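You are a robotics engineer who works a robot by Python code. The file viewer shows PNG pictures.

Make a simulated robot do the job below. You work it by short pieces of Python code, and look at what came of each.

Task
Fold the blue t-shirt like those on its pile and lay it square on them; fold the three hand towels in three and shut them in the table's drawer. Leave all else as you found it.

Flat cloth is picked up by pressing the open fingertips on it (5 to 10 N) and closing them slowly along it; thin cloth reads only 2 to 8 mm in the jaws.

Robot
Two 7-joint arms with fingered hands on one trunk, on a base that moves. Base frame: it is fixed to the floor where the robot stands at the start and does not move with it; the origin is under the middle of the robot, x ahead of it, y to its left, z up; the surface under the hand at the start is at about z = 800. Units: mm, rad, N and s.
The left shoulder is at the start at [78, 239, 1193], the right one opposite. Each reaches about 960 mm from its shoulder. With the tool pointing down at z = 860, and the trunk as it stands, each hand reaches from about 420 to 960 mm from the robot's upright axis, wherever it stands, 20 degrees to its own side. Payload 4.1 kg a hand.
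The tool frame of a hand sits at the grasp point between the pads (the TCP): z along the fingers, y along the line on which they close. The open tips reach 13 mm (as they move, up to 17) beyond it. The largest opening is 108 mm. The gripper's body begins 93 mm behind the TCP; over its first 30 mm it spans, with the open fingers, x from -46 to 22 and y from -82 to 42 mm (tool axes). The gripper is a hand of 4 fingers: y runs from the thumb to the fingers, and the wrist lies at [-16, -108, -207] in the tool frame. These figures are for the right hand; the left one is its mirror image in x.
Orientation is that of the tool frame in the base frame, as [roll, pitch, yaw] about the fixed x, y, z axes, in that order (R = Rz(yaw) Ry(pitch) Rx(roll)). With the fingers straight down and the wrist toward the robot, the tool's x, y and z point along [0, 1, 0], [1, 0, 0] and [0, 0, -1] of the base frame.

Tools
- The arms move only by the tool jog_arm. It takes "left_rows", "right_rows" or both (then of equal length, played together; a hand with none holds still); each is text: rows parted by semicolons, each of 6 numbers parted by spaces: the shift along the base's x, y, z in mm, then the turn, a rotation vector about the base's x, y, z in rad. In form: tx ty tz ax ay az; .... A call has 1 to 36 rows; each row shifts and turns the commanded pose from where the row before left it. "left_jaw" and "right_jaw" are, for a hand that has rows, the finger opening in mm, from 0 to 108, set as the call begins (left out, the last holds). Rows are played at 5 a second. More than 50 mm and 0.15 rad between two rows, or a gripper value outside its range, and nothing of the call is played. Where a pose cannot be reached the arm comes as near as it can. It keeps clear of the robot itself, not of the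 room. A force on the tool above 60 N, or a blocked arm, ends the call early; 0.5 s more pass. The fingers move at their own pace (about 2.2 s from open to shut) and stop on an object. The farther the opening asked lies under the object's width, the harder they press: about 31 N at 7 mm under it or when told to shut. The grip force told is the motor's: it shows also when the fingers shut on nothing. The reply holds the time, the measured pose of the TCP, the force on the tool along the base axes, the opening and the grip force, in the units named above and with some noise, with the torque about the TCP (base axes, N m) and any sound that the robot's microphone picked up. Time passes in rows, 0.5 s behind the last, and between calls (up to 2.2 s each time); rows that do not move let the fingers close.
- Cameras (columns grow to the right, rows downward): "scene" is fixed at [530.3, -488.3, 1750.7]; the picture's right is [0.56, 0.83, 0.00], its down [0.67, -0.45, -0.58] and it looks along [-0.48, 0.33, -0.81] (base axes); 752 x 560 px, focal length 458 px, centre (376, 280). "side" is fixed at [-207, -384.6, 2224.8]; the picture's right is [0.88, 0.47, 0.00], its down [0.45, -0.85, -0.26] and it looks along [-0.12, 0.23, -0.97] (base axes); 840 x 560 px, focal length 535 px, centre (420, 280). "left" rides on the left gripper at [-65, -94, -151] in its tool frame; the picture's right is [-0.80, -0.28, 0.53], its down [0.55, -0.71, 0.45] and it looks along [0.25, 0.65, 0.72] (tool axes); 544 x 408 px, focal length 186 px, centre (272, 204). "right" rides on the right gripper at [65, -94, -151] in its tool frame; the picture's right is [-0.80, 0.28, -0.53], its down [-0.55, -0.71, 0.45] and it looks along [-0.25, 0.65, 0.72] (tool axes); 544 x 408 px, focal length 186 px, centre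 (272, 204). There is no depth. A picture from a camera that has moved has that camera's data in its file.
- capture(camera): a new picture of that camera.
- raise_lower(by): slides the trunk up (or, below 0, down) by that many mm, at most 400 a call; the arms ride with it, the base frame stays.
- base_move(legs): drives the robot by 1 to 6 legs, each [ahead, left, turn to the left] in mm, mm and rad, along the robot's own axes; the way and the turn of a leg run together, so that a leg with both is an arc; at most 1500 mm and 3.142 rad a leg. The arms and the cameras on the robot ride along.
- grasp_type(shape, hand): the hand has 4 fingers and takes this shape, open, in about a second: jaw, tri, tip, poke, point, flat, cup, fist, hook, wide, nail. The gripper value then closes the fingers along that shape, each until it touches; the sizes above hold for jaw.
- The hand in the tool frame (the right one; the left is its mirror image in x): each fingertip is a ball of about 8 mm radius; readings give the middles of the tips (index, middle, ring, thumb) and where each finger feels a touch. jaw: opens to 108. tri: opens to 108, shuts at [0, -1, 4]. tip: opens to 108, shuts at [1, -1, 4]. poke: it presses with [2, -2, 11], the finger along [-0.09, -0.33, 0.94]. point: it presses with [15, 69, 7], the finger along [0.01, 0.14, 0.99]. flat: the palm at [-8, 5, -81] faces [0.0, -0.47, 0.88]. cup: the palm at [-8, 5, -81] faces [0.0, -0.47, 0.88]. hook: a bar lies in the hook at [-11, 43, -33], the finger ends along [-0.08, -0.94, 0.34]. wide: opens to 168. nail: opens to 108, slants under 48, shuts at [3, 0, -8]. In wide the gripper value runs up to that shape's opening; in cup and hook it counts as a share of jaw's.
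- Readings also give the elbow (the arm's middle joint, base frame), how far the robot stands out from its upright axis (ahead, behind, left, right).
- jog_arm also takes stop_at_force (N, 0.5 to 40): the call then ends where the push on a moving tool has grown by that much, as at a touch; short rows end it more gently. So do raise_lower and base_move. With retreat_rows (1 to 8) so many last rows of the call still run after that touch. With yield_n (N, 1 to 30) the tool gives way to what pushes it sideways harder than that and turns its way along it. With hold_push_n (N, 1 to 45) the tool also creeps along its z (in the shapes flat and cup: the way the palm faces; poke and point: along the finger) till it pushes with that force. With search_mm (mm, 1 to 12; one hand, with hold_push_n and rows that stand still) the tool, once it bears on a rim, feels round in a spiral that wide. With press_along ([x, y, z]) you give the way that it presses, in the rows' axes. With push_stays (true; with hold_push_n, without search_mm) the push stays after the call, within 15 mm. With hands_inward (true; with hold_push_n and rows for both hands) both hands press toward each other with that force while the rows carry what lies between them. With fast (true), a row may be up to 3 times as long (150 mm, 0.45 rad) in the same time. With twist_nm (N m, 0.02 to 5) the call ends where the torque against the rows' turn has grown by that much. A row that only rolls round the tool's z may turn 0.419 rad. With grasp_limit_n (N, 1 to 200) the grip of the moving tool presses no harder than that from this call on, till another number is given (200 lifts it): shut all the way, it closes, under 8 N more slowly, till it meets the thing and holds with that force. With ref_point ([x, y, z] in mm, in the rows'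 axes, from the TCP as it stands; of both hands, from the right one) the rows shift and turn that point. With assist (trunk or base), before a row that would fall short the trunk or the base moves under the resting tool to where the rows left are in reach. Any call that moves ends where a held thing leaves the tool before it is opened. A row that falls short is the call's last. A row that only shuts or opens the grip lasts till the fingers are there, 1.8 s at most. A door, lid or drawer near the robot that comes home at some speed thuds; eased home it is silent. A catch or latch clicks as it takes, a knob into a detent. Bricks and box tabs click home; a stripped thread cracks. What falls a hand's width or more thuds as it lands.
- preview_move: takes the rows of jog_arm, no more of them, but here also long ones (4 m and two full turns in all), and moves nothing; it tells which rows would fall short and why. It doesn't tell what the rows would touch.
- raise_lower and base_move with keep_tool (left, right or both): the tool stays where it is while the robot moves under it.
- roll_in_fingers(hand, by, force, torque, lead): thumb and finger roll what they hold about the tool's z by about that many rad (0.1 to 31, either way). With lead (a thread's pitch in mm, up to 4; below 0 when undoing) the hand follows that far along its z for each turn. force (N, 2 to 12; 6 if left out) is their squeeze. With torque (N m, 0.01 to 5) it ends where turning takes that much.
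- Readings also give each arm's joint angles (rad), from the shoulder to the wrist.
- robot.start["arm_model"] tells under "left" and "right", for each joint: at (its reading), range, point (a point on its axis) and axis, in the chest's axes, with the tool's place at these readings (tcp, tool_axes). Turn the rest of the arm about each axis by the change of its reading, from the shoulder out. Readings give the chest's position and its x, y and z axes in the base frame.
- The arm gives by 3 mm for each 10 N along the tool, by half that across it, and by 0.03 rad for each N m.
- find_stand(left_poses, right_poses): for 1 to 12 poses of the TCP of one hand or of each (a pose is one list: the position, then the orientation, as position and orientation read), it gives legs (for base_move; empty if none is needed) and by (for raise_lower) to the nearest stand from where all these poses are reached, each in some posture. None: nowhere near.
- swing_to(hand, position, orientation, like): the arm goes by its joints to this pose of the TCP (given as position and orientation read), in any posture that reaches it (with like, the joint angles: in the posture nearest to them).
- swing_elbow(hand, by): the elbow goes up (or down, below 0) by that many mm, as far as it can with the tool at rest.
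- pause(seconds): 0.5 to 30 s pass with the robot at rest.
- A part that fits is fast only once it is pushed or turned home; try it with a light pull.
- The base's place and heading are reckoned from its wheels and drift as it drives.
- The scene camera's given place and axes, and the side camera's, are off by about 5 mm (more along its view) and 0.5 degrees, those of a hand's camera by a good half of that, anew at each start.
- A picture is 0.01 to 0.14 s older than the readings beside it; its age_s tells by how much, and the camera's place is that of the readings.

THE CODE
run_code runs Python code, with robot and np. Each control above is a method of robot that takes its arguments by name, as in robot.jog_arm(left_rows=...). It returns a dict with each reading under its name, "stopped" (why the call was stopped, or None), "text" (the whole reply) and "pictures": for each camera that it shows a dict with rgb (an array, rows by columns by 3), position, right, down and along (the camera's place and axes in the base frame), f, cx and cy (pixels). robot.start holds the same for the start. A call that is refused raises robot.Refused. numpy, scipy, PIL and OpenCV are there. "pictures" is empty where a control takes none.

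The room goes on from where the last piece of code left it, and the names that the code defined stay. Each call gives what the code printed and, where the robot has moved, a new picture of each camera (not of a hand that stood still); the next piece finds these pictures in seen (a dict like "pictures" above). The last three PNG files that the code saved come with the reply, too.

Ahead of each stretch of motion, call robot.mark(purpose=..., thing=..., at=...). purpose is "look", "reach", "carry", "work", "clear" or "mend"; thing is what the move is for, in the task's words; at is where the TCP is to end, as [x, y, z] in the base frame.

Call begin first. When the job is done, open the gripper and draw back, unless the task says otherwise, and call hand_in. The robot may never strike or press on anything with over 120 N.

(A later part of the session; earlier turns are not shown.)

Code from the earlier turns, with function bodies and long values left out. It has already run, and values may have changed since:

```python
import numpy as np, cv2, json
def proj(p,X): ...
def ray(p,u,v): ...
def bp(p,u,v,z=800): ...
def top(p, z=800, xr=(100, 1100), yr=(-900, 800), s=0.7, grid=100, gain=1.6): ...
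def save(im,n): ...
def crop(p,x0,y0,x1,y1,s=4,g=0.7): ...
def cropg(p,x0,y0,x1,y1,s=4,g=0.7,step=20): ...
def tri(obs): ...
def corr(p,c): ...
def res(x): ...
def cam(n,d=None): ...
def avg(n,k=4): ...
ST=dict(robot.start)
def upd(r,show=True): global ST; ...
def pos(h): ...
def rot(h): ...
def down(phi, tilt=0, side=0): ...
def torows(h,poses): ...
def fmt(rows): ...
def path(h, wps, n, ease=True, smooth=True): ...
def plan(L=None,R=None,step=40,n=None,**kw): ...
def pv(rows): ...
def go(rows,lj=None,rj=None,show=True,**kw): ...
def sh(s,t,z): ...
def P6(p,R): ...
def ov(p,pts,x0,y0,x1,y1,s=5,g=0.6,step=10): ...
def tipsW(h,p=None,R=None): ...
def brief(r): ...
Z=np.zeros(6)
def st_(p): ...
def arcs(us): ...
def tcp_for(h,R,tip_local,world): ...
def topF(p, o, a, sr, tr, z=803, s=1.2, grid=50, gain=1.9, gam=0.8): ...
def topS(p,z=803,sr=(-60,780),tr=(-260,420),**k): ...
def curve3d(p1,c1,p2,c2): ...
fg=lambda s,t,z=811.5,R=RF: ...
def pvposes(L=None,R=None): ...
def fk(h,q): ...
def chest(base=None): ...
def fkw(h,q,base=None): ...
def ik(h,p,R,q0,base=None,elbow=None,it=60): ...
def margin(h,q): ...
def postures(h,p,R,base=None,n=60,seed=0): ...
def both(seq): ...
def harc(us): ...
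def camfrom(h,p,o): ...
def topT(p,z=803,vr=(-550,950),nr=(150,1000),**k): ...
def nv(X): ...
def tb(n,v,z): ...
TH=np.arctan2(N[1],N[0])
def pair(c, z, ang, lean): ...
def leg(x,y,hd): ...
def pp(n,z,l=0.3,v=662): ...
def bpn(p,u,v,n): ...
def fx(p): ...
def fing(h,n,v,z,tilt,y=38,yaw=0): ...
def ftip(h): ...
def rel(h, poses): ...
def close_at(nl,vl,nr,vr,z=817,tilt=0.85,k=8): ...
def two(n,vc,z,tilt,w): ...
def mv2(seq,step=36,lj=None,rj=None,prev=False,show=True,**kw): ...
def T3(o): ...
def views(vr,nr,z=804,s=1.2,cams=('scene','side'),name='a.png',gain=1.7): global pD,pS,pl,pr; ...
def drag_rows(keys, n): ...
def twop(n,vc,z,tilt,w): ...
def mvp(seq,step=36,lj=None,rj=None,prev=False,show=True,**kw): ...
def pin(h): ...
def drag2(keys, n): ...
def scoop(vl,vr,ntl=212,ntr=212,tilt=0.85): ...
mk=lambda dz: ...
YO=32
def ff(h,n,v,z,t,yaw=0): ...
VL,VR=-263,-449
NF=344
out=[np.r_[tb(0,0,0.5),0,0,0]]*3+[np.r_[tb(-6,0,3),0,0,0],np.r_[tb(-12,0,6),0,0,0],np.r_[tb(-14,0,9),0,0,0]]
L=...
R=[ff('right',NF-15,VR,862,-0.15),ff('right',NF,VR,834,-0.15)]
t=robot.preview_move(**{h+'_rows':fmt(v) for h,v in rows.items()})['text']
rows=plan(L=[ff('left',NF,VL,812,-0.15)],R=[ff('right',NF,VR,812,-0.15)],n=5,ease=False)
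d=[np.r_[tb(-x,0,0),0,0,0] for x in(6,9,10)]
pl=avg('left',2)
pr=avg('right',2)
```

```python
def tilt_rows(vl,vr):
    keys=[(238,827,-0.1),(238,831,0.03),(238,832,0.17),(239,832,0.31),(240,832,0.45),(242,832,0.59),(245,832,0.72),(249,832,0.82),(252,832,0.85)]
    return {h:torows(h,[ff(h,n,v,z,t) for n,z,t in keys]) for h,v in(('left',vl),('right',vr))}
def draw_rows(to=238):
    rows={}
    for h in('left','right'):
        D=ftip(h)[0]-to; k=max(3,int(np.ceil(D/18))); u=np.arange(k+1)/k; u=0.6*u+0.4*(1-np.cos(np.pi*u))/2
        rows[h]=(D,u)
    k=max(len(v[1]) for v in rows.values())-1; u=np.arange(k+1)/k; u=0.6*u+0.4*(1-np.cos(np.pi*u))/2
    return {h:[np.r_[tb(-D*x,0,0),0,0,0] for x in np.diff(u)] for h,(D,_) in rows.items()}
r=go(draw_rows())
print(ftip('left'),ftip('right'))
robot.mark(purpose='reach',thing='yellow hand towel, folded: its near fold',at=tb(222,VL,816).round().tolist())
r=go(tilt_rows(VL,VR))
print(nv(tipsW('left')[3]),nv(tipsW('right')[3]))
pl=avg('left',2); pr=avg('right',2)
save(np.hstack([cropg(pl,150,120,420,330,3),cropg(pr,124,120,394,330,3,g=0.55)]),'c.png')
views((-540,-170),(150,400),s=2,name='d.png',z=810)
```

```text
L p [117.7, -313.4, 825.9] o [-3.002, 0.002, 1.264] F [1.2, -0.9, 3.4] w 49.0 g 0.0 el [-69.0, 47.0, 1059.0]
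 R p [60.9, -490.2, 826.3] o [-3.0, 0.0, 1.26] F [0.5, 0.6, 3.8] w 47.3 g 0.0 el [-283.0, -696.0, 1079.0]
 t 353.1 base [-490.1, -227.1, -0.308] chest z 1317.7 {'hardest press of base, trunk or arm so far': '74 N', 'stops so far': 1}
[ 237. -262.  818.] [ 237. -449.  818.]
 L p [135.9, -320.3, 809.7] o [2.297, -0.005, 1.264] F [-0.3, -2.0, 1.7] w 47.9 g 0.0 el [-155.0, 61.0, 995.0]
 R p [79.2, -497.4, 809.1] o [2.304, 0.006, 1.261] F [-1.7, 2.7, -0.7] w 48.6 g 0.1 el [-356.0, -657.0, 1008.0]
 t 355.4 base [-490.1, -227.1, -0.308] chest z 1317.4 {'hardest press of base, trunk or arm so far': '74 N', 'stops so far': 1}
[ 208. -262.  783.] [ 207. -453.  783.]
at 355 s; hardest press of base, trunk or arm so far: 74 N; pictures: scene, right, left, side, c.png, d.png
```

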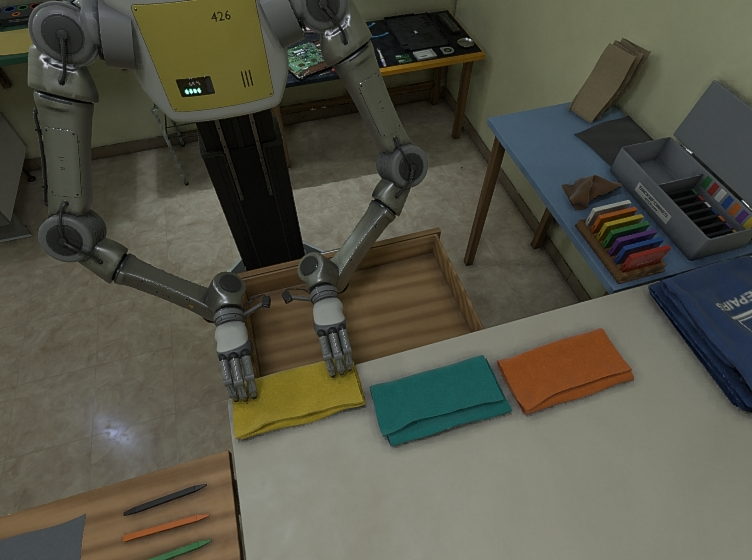

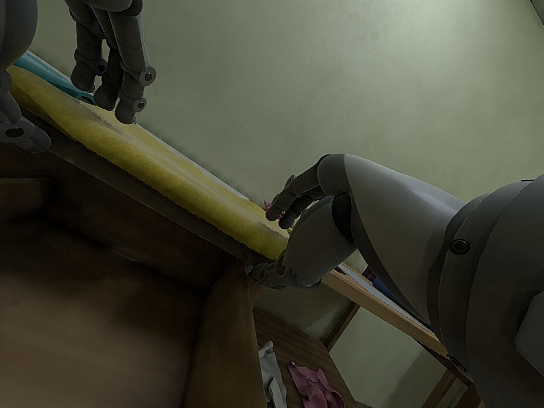

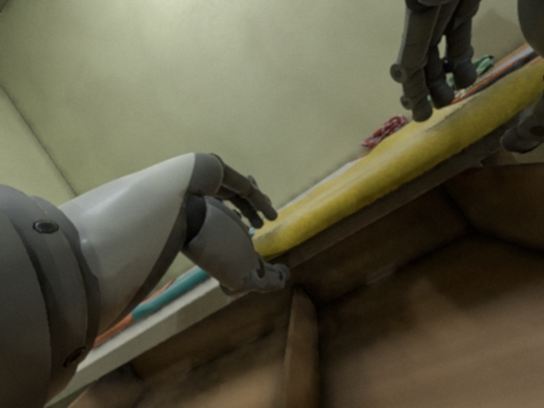

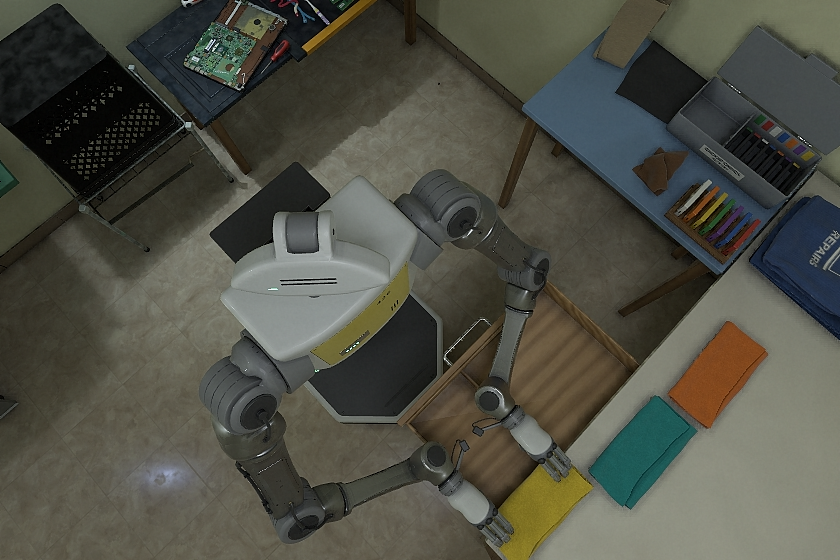

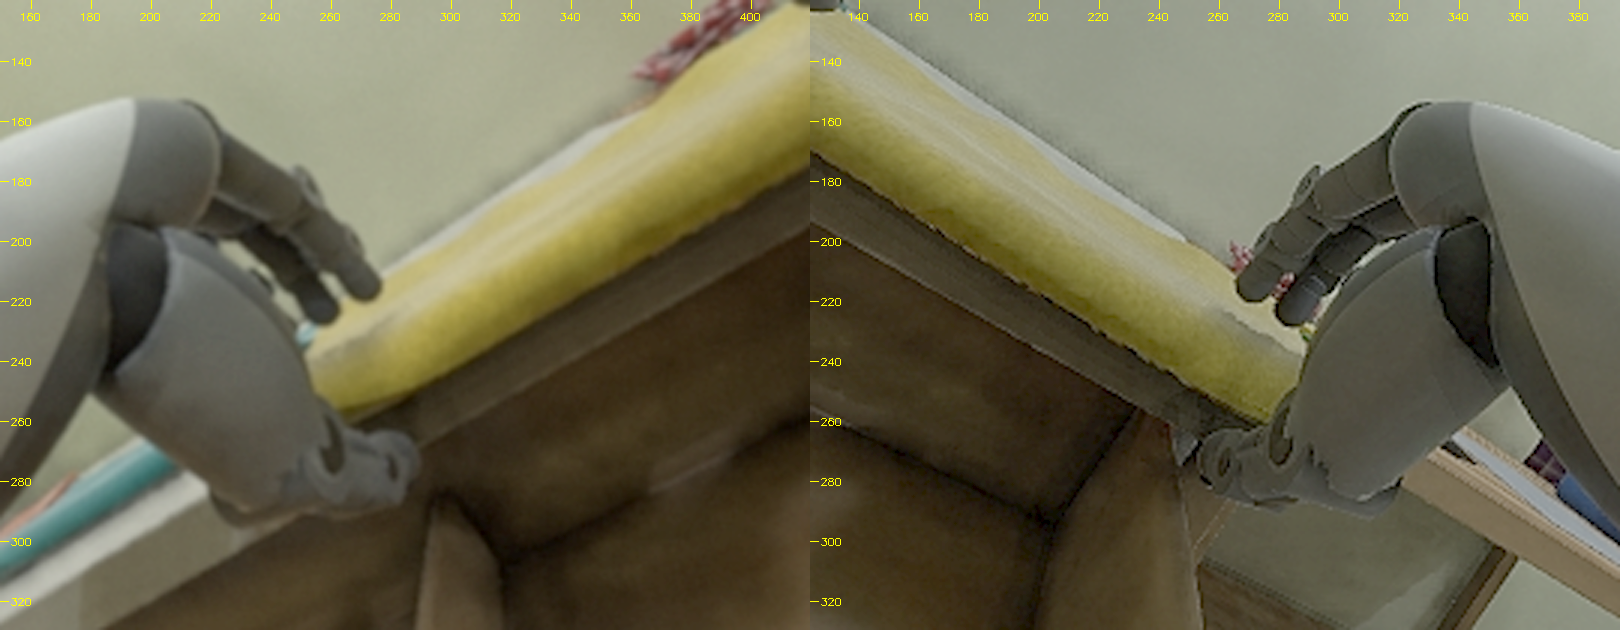

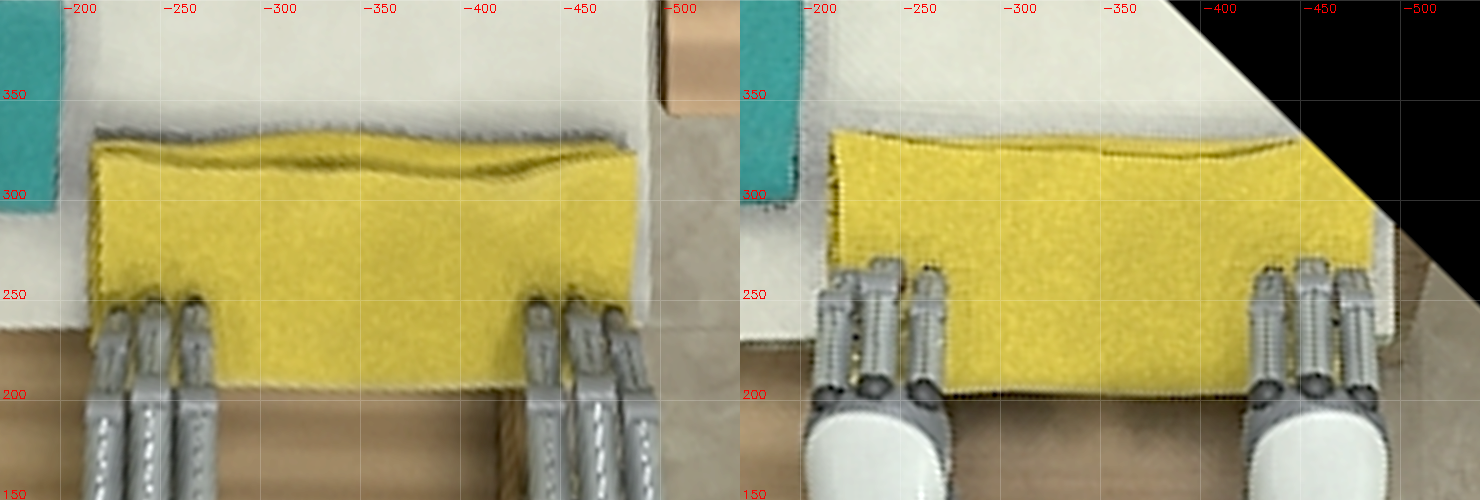

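```python
print('back wall',nv(bp(pl,317,306,698)),nv(bp(pr,205,294,698)))
def scoop3(vl,vr):
    th=[(215,784,31),(220,786,29),(221,789,26),(221,792,23),(221,795,20),(221,798,17),(221,801,14),(221,803,12)]
    return {h:torows(h,[fing(h,n,v,z,0.85,y=-y) for n,z,y in th])+[Z]*3 for h,v in(('left',vl),('right',vr))}
r=go(scoop3(VL,VR),lj=0,rj=0)
print(nv(pos('left')),nv(pos('right')),ST['left_fingertips'],ST['right_fingertips'])
pl=avg('left',2); pr=avg('right',2)
save(np.vstack([np.hstack([cropg(pl,200,160,360,290,4),cropg(pr,184,160,344,290,4,g=0.5)]),np.hstack([cropg(pr,0,40,160,170,4,g=0.5),cropg(pl,384,40,544,170,4)])]),'c.png')
```

```text
back wall [ 284. -241.  698.] [ 282. -439.  698.]
 L p [135.5, -319.2, 817.2] o [2.29, 0.007, 1.261] F [-0.4, -3.0, 4.7] w 0.0 g 31.1 el [-155.0, 65.0, 996.0]
 R p [79.1, -496.2, 816.5] o [2.285, -0.006, 1.261] F [0.4, 3.3, 4.3] w 3.7 g 30.9 el [-357.0, -658.0, 1008.0]
 t 358.1 base [-490.1, -227.1, -0.308] chest z 1317.5 {'left_mean force': [-0.24, -2.95, 4.18], 'right_mean force': [0.5, 2.24, 3.54], 'hardest press of base, trunk or arm so far': '74 N', 'stops so far': 1}
[ 226. -263.  817.] [ 226. -449.  816.] [[-10.0, 6.7, 5.3], [6.1, 7.0, 5.2], [28.3, 3.6, 1.9], [0.2, -12.9, 3.0]] [[9.5, 7.5, 5.0], [-10.6, 10.2, 3.5], [-28.6, 5.5, 1.1], [0.1, -12.8, 2.7]]
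at 358 s; hardest press of base, trunk or arm so far: 74 N; pictures: scene, right, left, side, c.png
```

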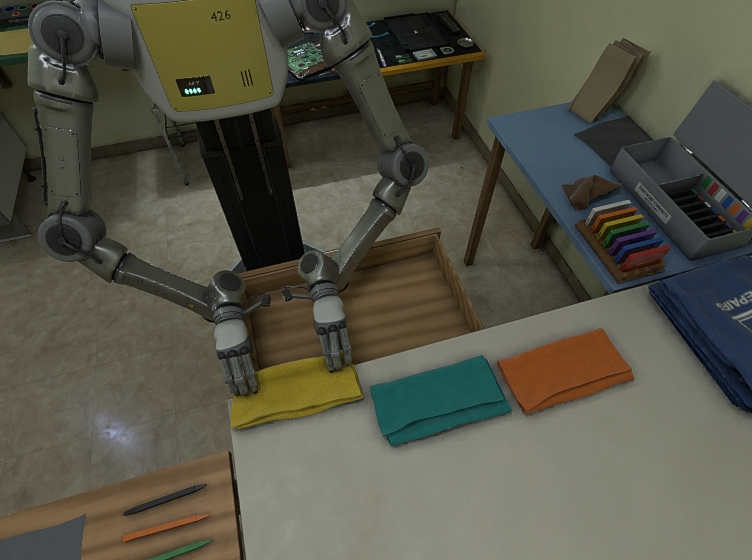

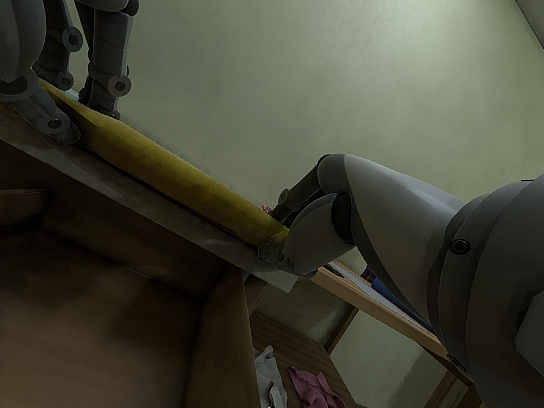

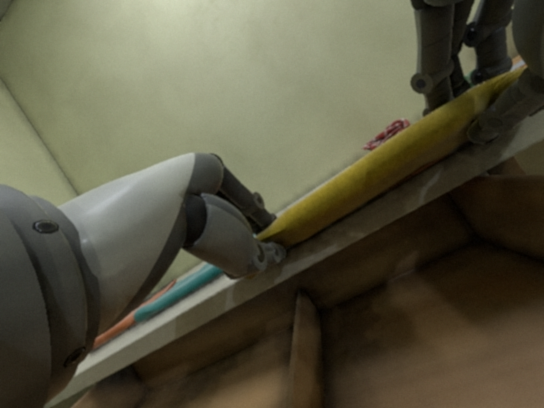

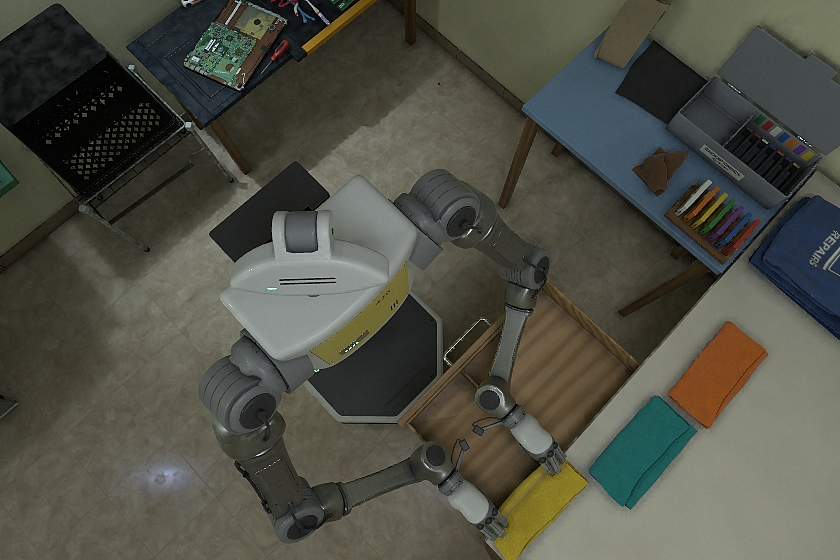

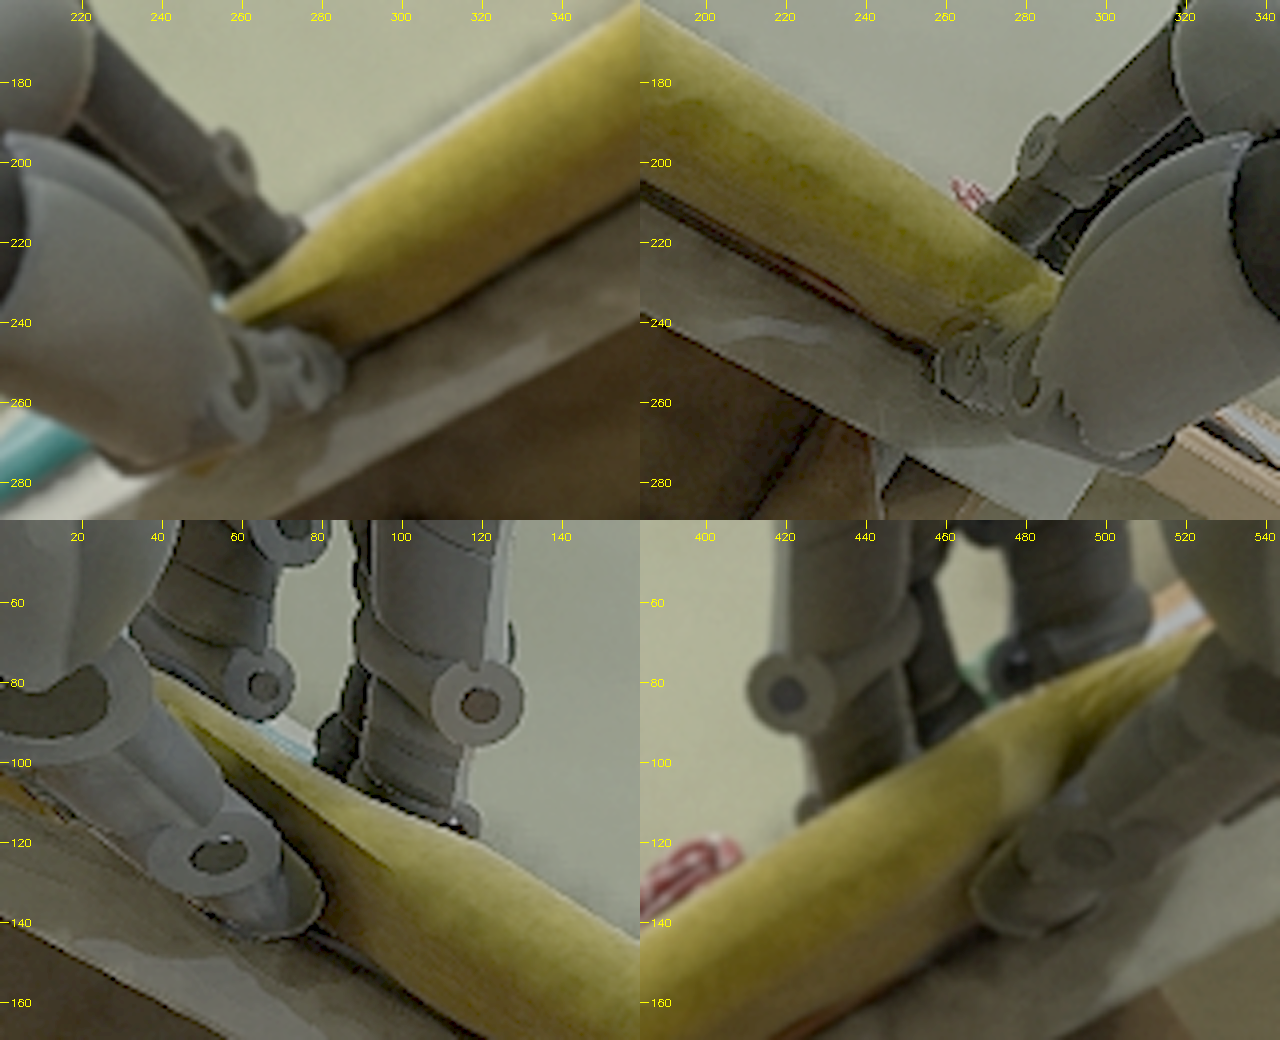

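```python
W=186; VC=-356
seq=[(230,VC,850,0.72,W),(226,VC,892,0.55,W),(185,VC,925,0.42,W),(110,VC,925,0.35,W)]
P=[two(*s) for s in seq]; rows=plan(L=[p[0] for p in P],R=[p[1] for p in P],step=26)
t=robot.preview_move(**{h+'_rows':fmt(v) for h,v in rows.items()})['text']; print(len(rows['left']),t[:100]); assert t.startswith('every')
robot.mark(purpose='carry',thing='yellow hand towel, folded: into the drawer',at=tb(-18,25,722).round().tolist())
r=go(rows)
pS=fx(avg('scene',3)); save(cropg(pS,190,250,400,400,4),'d.png')
```

```text
13 every row is in reach
left fingertips at the last pose, as now bent (base frame): [[29.0, -296.0, 92
 L p [24.3, -284.0, 922.3] o [2.794, -0.003, 1.258] F [-0.6, -3.4, 0.4] w 0.0 g 30.8 el [-159.0, 112.0, 1010.0]
 R p [-31.5, -461.1, 923.9] o [2.791, 0.0, 1.264] F [-0.4, 3.6, 0.4] w 0.0 g 31.5 el [-381.0, -704.0, 1030.0]
 t 361.2 base [-490.1, -227.1, -0.308] chest z 1317.5 {'hardest press of base, trunk or arm so far': '74 N', 'stops so far': 1}
at 361 s; hardest press of base, trunk or arm so far: 74 N; pictures: scene, right, left, side, d.png
```

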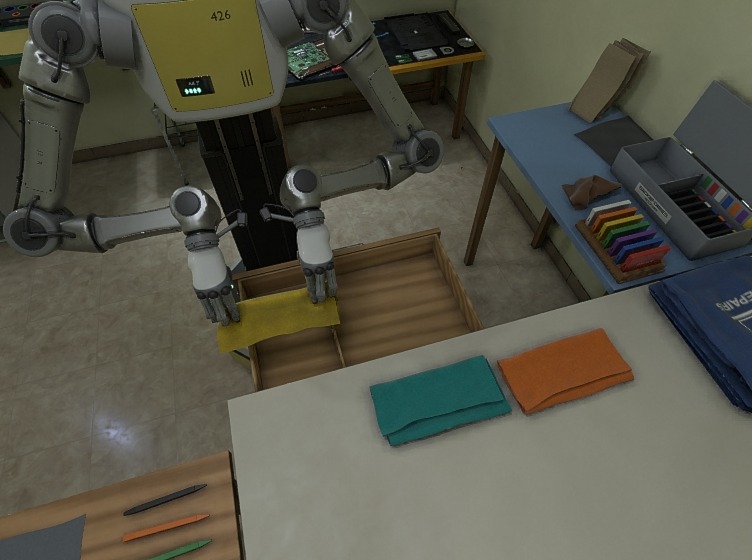

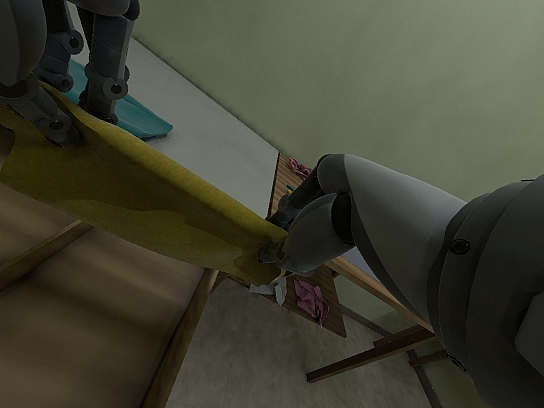

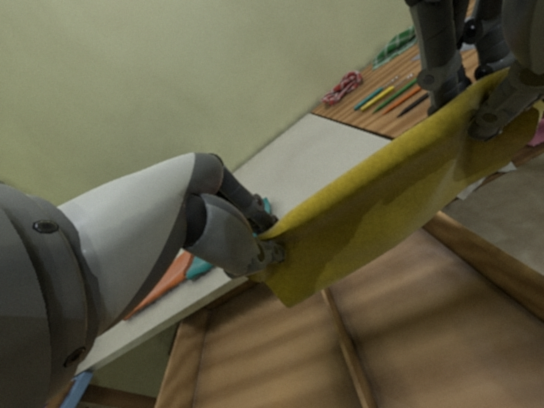

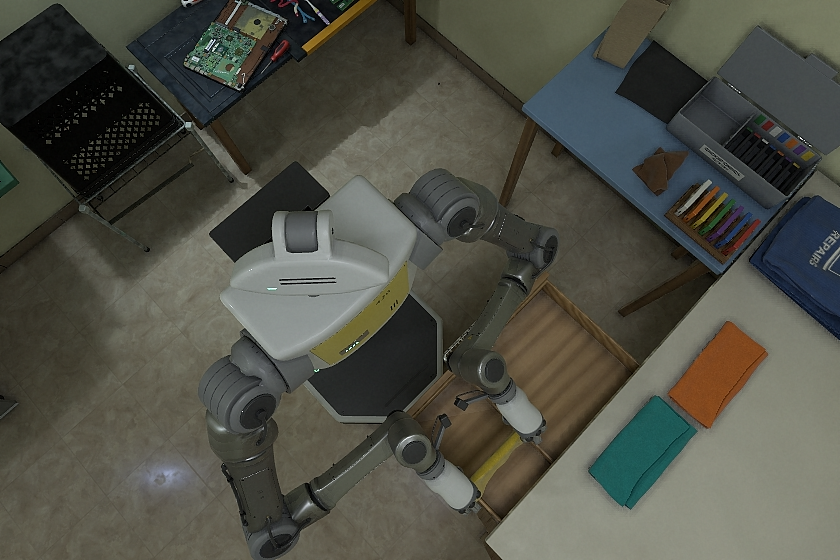

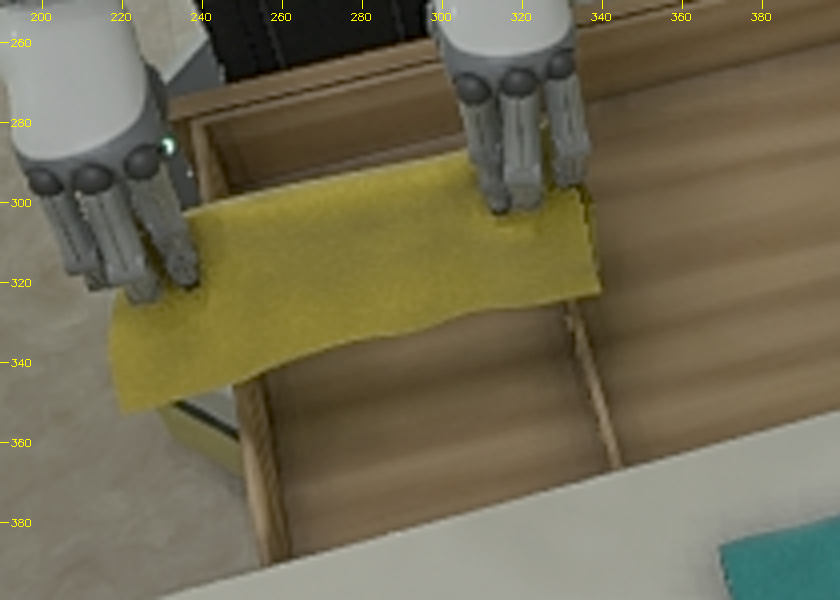

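```python
B=tb(-400,-74,0)
r=upd(robot.base_move(legs=[leg(B[0],B[1],TH)]))
print(nv(pos('left')),nv(pos('right')))
pl=avg('left',3); pr=avg('right',3); pS=fx(avg('scene',3)); pD=fx(avg('side',3))
save(np.hstack([cropg(pS,300,215,500,375,4),cropg(pD,470,270,670,430,4)]),'d.png')
save(np.hstack([cropg(pl,150,180,450,408,3),cropg(pr,94,180,394,408,3,g=0.5)]),'c.png')
```

```text
L p [110.8, -10.3, 922.6] o [2.796, -0.003, 1.254] F [-0.9, -3.0, 0.8] w 0.0 g 30.8 el [-72.0, 386.0, 1011.0]
 R p [54.6, -187.7, 923.8] o [2.791, 0.002, 1.263] F [0.8, 3.7, -1.4] w 0.0 g 30.1 el [-295.0, -430.0, 1030.0]
 t 364.6 base [-404.1, 49.8, -0.31] chest z 1317.5 {'hardest press of base, trunk or arm so far': '74 N', 'stops so far': 1}
[109.  24. 923.] [ 109. -162.  924.]
at 365 s; hardest press of base, trunk or arm so far: 74 N; pictures: scene, right, left, side, d.png, c.png
```

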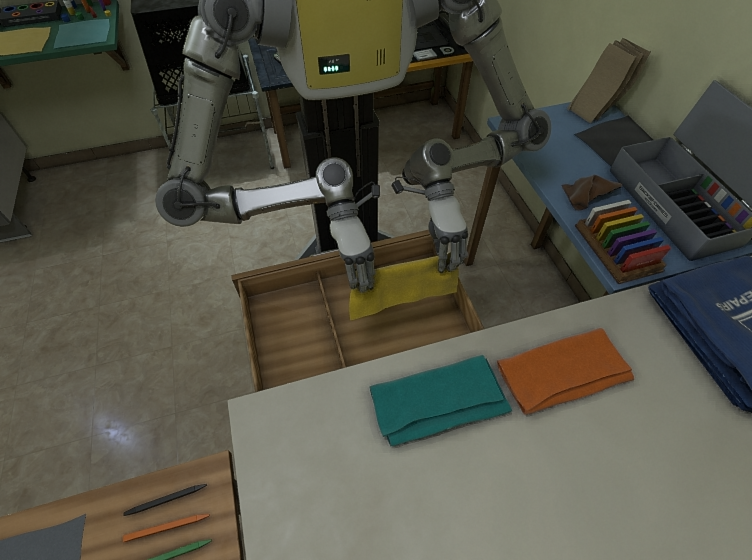

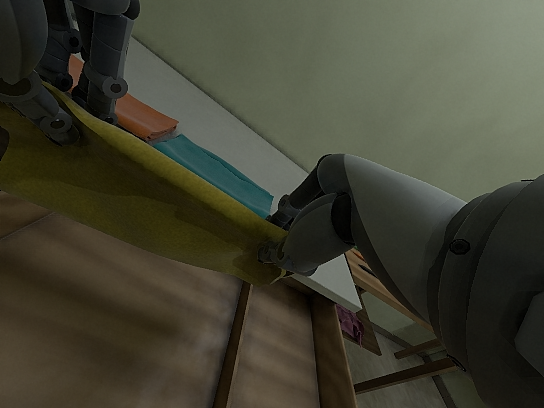

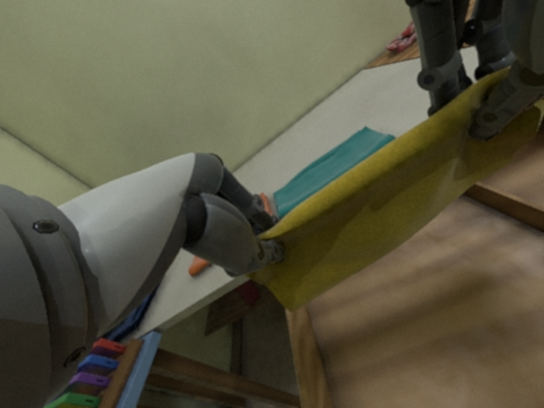

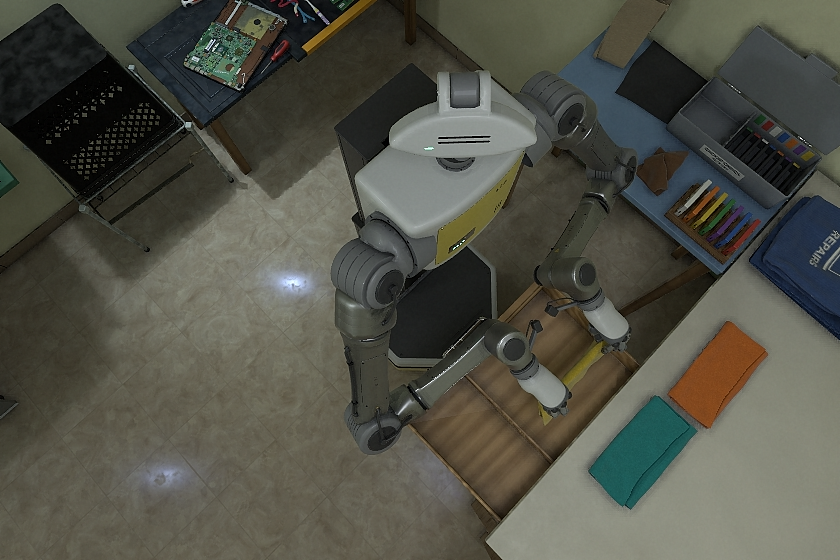

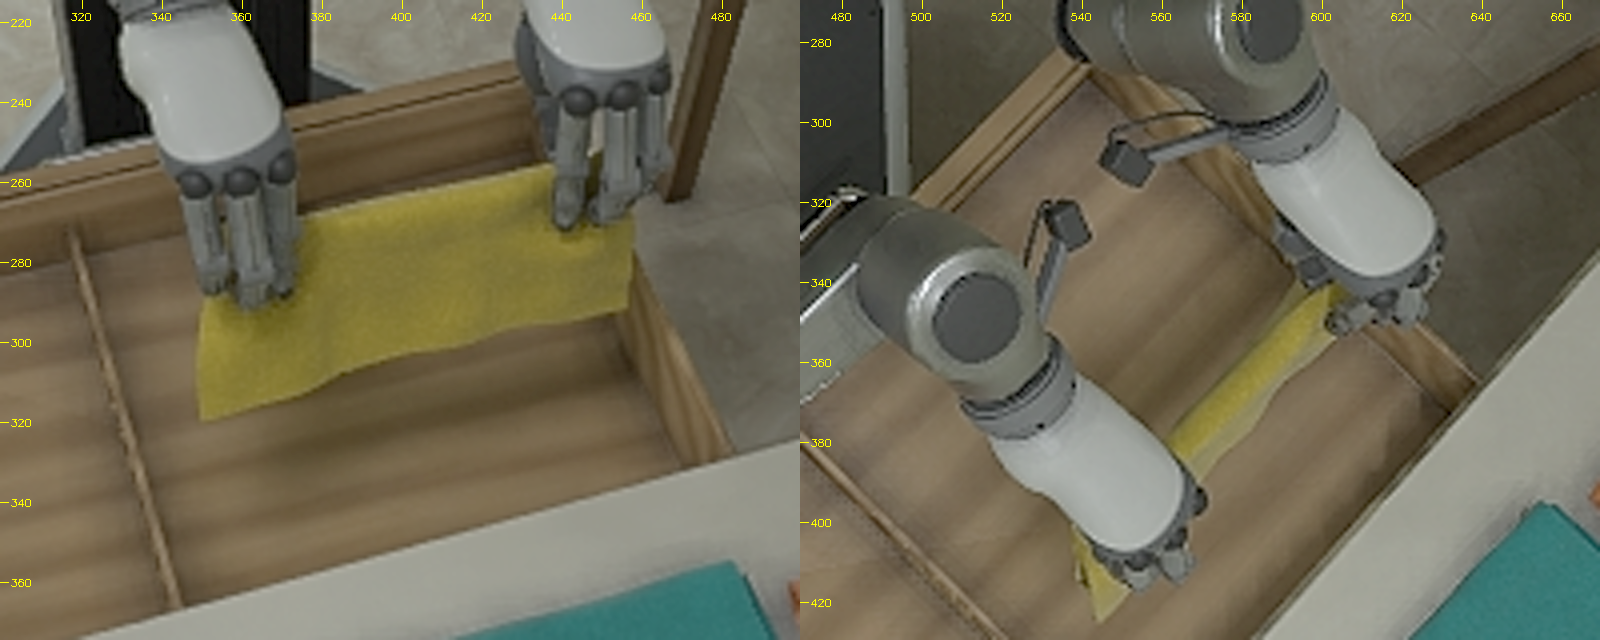

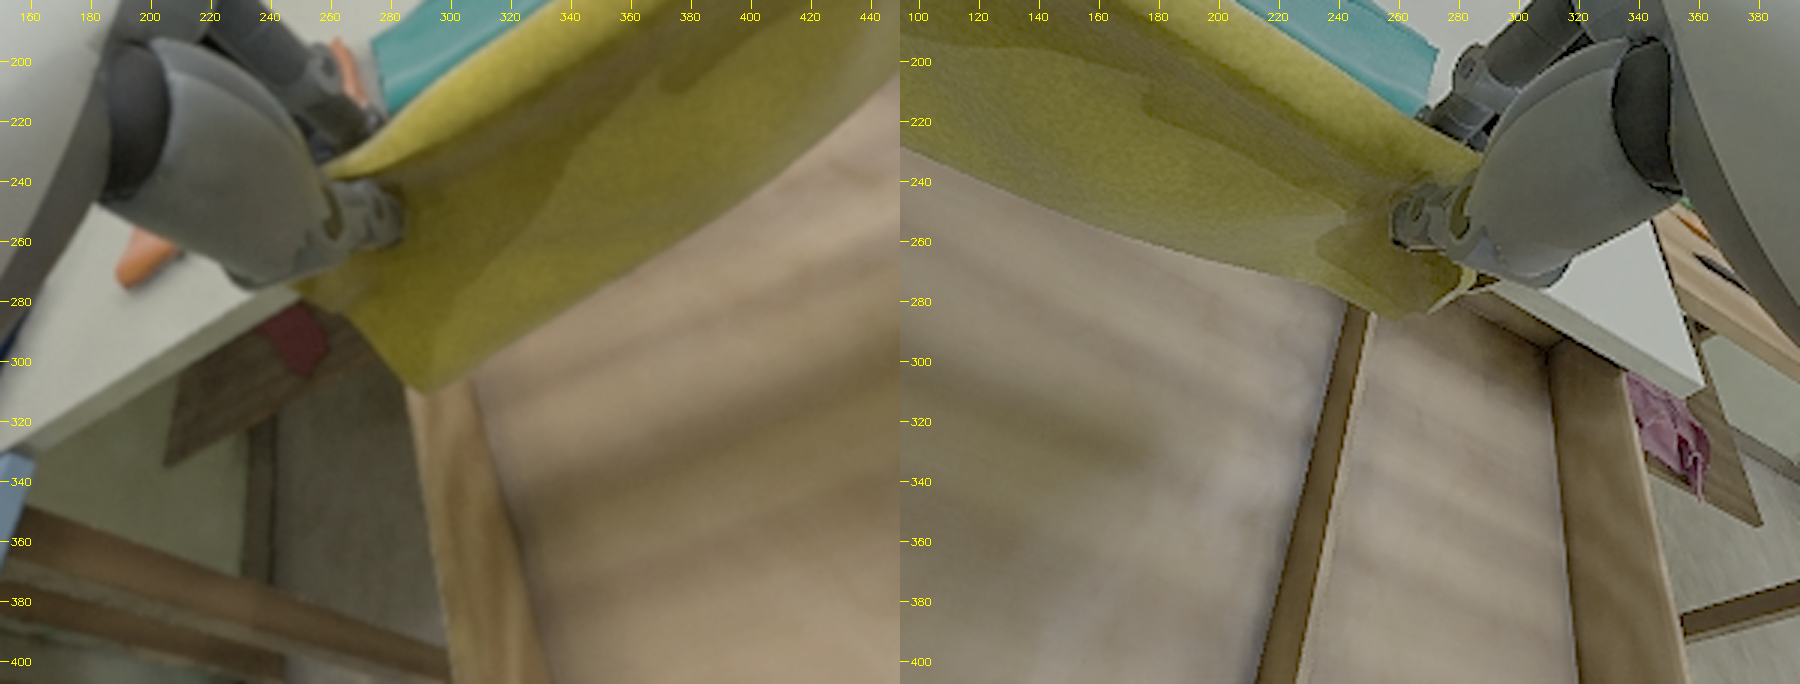

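```python
print('left wall foot',[nv(bp(pl,u,v,698)).tolist() for u,v in[(309,312),(335,400)]],'top',[nv(bp(pl,u,v,765)).tolist() for u,v in[(289,315),(304,400)]])
print('divider foot',[nv(bp(pr,u,v,698)).tolist() for u,v in[(241,285),(213,400)]])
print('low fold',[nv(bp(pl,u,v,z)).tolist() for z in(825,835) for u,v in[(291,310),(380,260)]],[nv(bp(pr,u,v,z)).tolist() for z in(825,835) for u,v in[(262,286),(160,255)]])
print('flap corner',T3([(pS,350,319.5),(pD,545,425)]))
print('front wall',[nv(bp(pD,u,v,765)).tolist() for u,v in[(520,307),(480,345)]],[nv(bp(pS,u,v,698)).tolist() for u,v in[(305,281),(420,254)]])
W=183; VC=-68
seq=[(78,VC,860,0.36,W),(66,VC,797,0.36,W),(42,VC,772,0.34,W),(16,VC,746,0.3,W),(-4,VC,726,0.27,W)]
P=[two(*s) for s in seq]; rows=plan(L=[p[0] for p in P],R=[p[1] for p in P],step=22)
t=robot.preview_move(**{h+'_rows':fmt(v) for h,v in rows.items()})['text']; print(len(rows['left']),t[:300])
for h in('left','right'):
    q=ST[h+'_joint angles']
    for p,R_ in path(h,[x[0 if h=='left' else 1] for x in P],8): q,e=ik(h,p,R_,q)
    print(h,margin(h,q).round(2),[nv(x).tolist() for x in fkw(h,q)[2][[3,5]]])
```

```text
left wall foot [[161.0, 103.0, 698.0], [43.0, 98.0, 698.0]] top [[132.0, 109.0, 765.0], [36.0, 108.0, 765.0]]
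divider foot [[217.0, -238.0, 698.0], [43.0, -240.0, 698.0]]
low fold [[100.0, 71.0, 825.0], [105.0, -51.0, 825.0], [94.0, 66.0, 835.0], [99.0, -50.0, 835.0]] [[137.0, -217.0, 825.0], [108.0, -80.0, 825.0], [129.0, -211.0, 835.0], [102.0, -81.0, 835.0]]
flap corner ([143.0, -199.0, 851.0], [np.float64(1.0), np.float64(1.0)])
front wall [[-106.0, 1.0, 765.0], [-110.0, -155.0, 765.0]] [[-101.0, -274.0, 698.0], [-102.0, 68.0, 698.0]]
14 every row is in reach
left fingertips at the last pose, as now bent (base frame): [[6.0, 12.0, 723.0], [13.0, 31.0, 722.0], [13.0, 50.0, 725.0], [-8.0, 27.0, 719.0]]
right fingertips at the last pose, as now bent (base frame): [[-44.0, -142.0, 722.0], [-48.0, -163.0, 723.0], [-64.0, -175.0, 727.0], 
left [1.24 0.95 1.24 0.75 2.11 0.83 1.32] [[-287.0, 339.0, 977.0], [-163.0, 40.0, 897.0]]
right [1.35 0.96 1.1  0.75 2.16 0.74 1.22] [[-247.0, -487.0, 985.0], [-163.0, -176.0, 897.0]]
at 365 s; hardest press of base, trunk or arm so far: 74 N; pictures: scene, side
```

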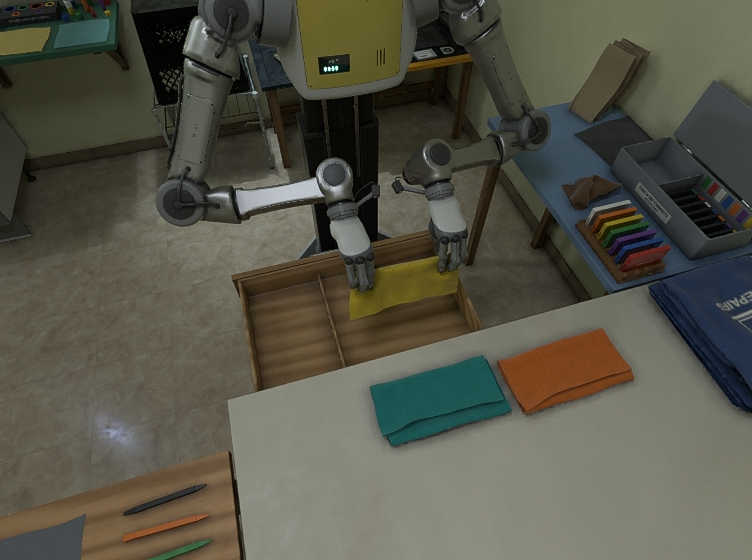

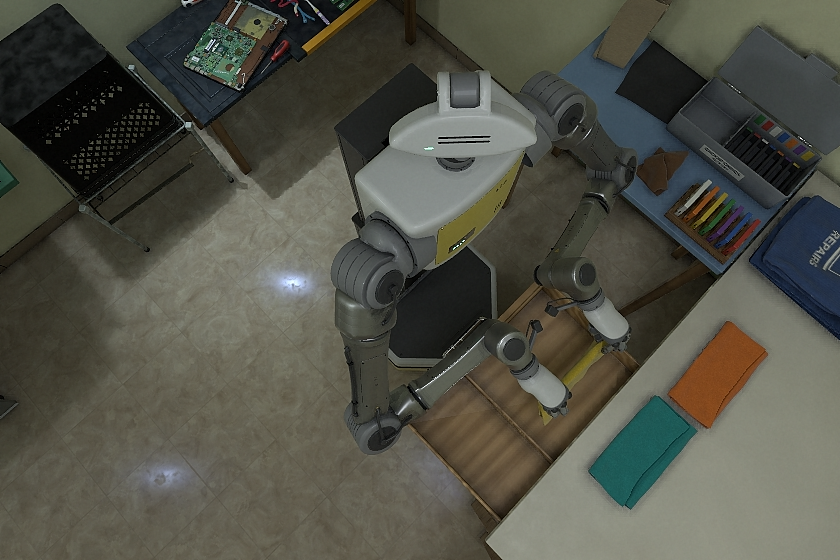

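```python
W=183; VC=-68
seq=[(102,VC,860,0.37,W),(92,VC,815,0.4,W),(68,VC,800,0.4,W),(38,VC,786,0.37,W),(12,VC,760,0.32,W),(-5,VC,727,0.28,W)]
P=[two(*s) for s in seq]; rows=plan(L=[p[0] for p in P],R=[p[1] for p in P],step=22)
t=robot.preview_move(**{h+'_rows':fmt(v) for h,v in rows.items()})['text']; assert t.startswith('every')
r=go(rows)
print(nv(pos('left')),nv(pos('right')))
views((-300,170),(-150,250),s=1.6,name='d.png',z=712)
pl=avg('left',2); pr=avg('right',2)
```

```text
L p [1.8, 24.3, 727.2] o [2.861, -0.002, 1.259] F [-0.5, -1.3, -0.5] w 0.0 g 30.7 el [-175.0, 412.0, 979.0]
 R p [-53.7, -150.0, 727.1] o [2.859, -0.003, 1.261] F [-0.1, 2.8, -0.2] w 0.0 g 31.3 el [-387.0, -388.0, 984.0]
 t 368.1 base [-404.2, 49.7, -0.31] chest z 1318.1 {'hardest press of base, trunk or arm so far': '74 N', 'stops so far': 1}
[ -6.  24. 727.] [  -6. -159.  727.]
at 368 s; hardest press of base, trunk or arm so far: 74 N; pictures: scene, right, left, side, d.png
```

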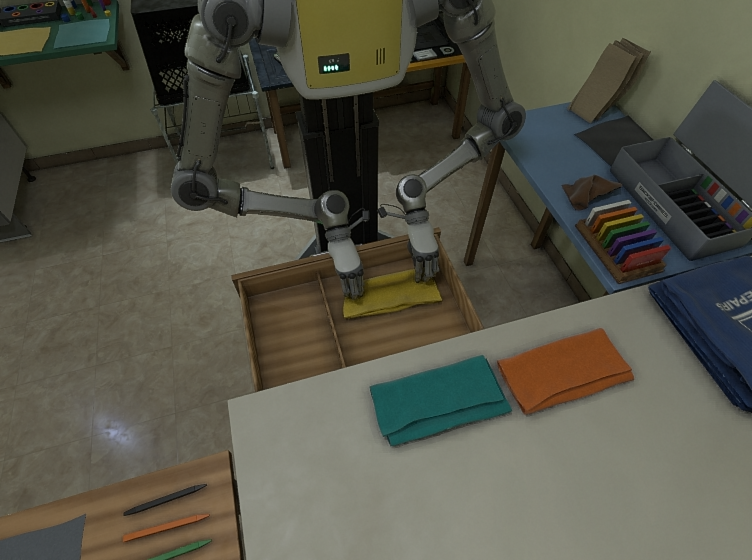

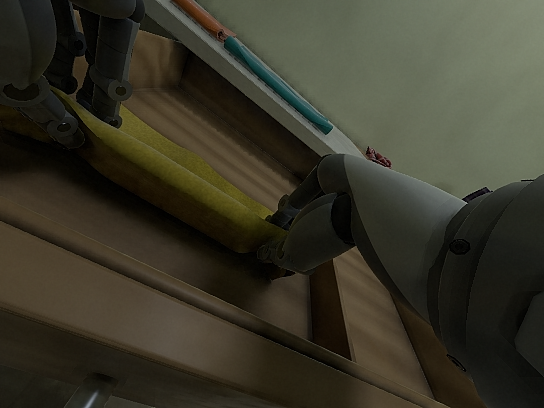

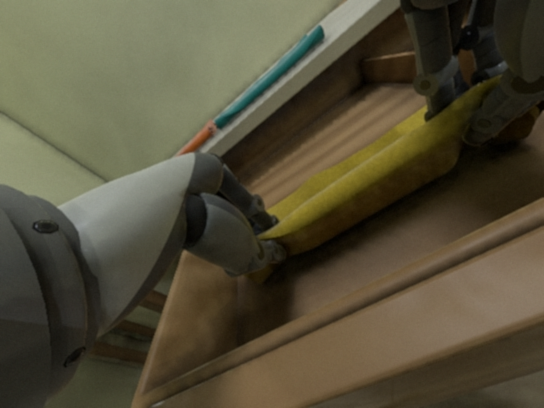

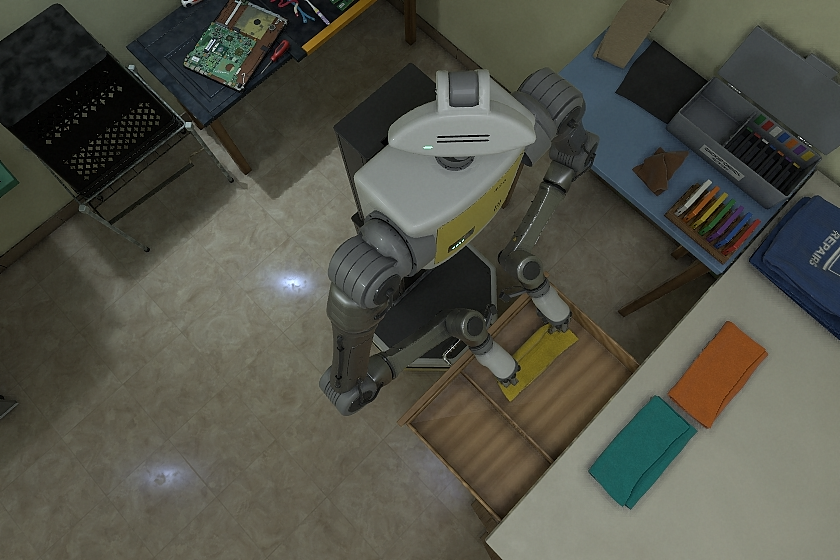

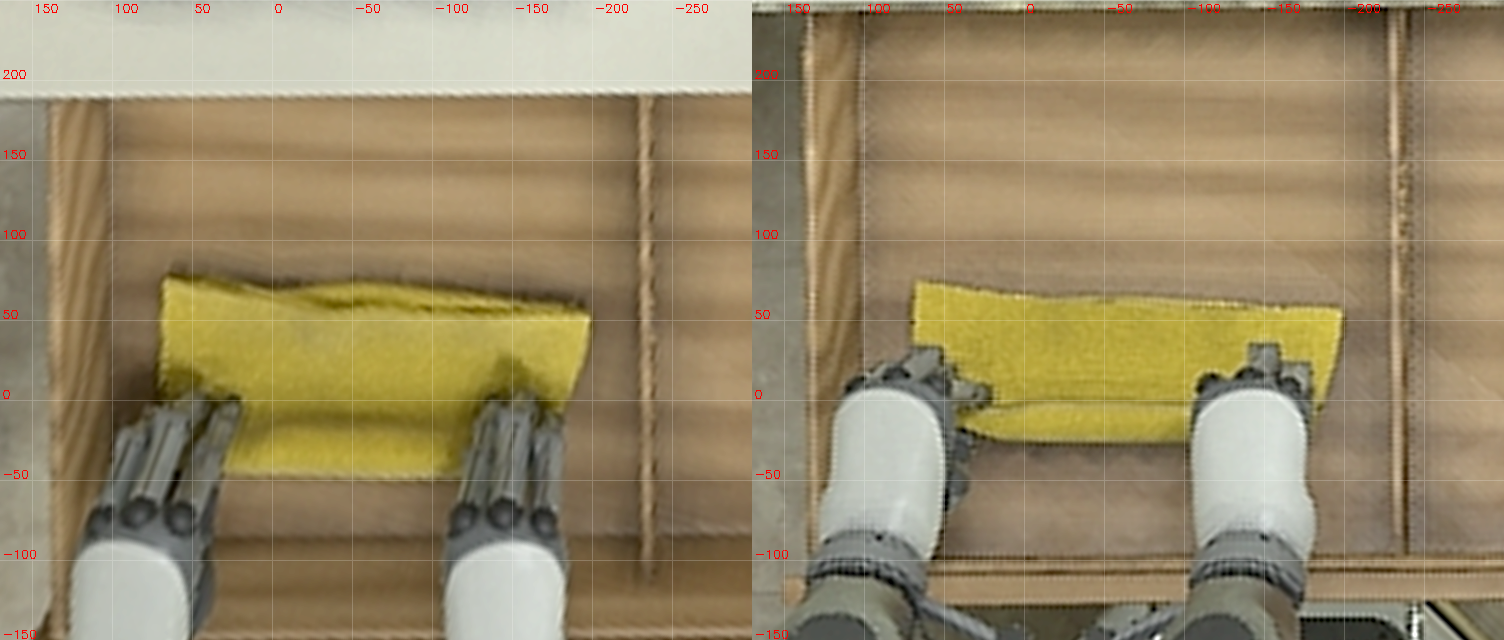

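```python
def release_rows(n0,z0,t0,vc,w,back=10):
    keys=[(0,1),(0,2.5),(0,4),(-0.2*back,6),(-0.6*back,9),(-back,14),(-back,24),(-back+2,42),(-back+10,66),(-back+30,92)]
    P=[two(n0+dn,vc,z0+dz,t0-0.012*max(0,dz-14)*0.2,w) for dn,dz in keys]
    return {'left':torows('left',[p[0] for p in P]),'right':torows('right',[p[1] for p in P])}
robot.mark(purpose='clear',thing='yellow hand towel',at=tb(15,24,819).round().tolist())
r=go(release_rows(-5,727,0.28,-68,183),lj=48,rj=48)
views((-300,170),(-150,480),s=1.3,name='d.png',z=712)
pl=avg('left',2); pr=avg('right',2)
```

```text
L p [22.4, 16.7, 818.1] o [3.052, 0.002, 1.267] F [0.2, -0.9, 0.4] w 49.0 g 0.0 el [-134.0, 403.0, 988.0]
 R p [-32.9, -157.2, 818.4] o [3.049, -0.002, 1.26] F [0.5, 1.5, 0.9] w 48.6 g 0.1 el [-352.0, -409.0, 1001.0]
 t 371.3 base [-404.2, 49.7, -0.31] chest z 1317.8 {'hardest press of base, trunk or arm so far': '74 N', 'stops so far': 1}
at 371 s; hardest press of base, trunk or arm so far: 74 N; pictures: scene, right, left, side, d.png
```

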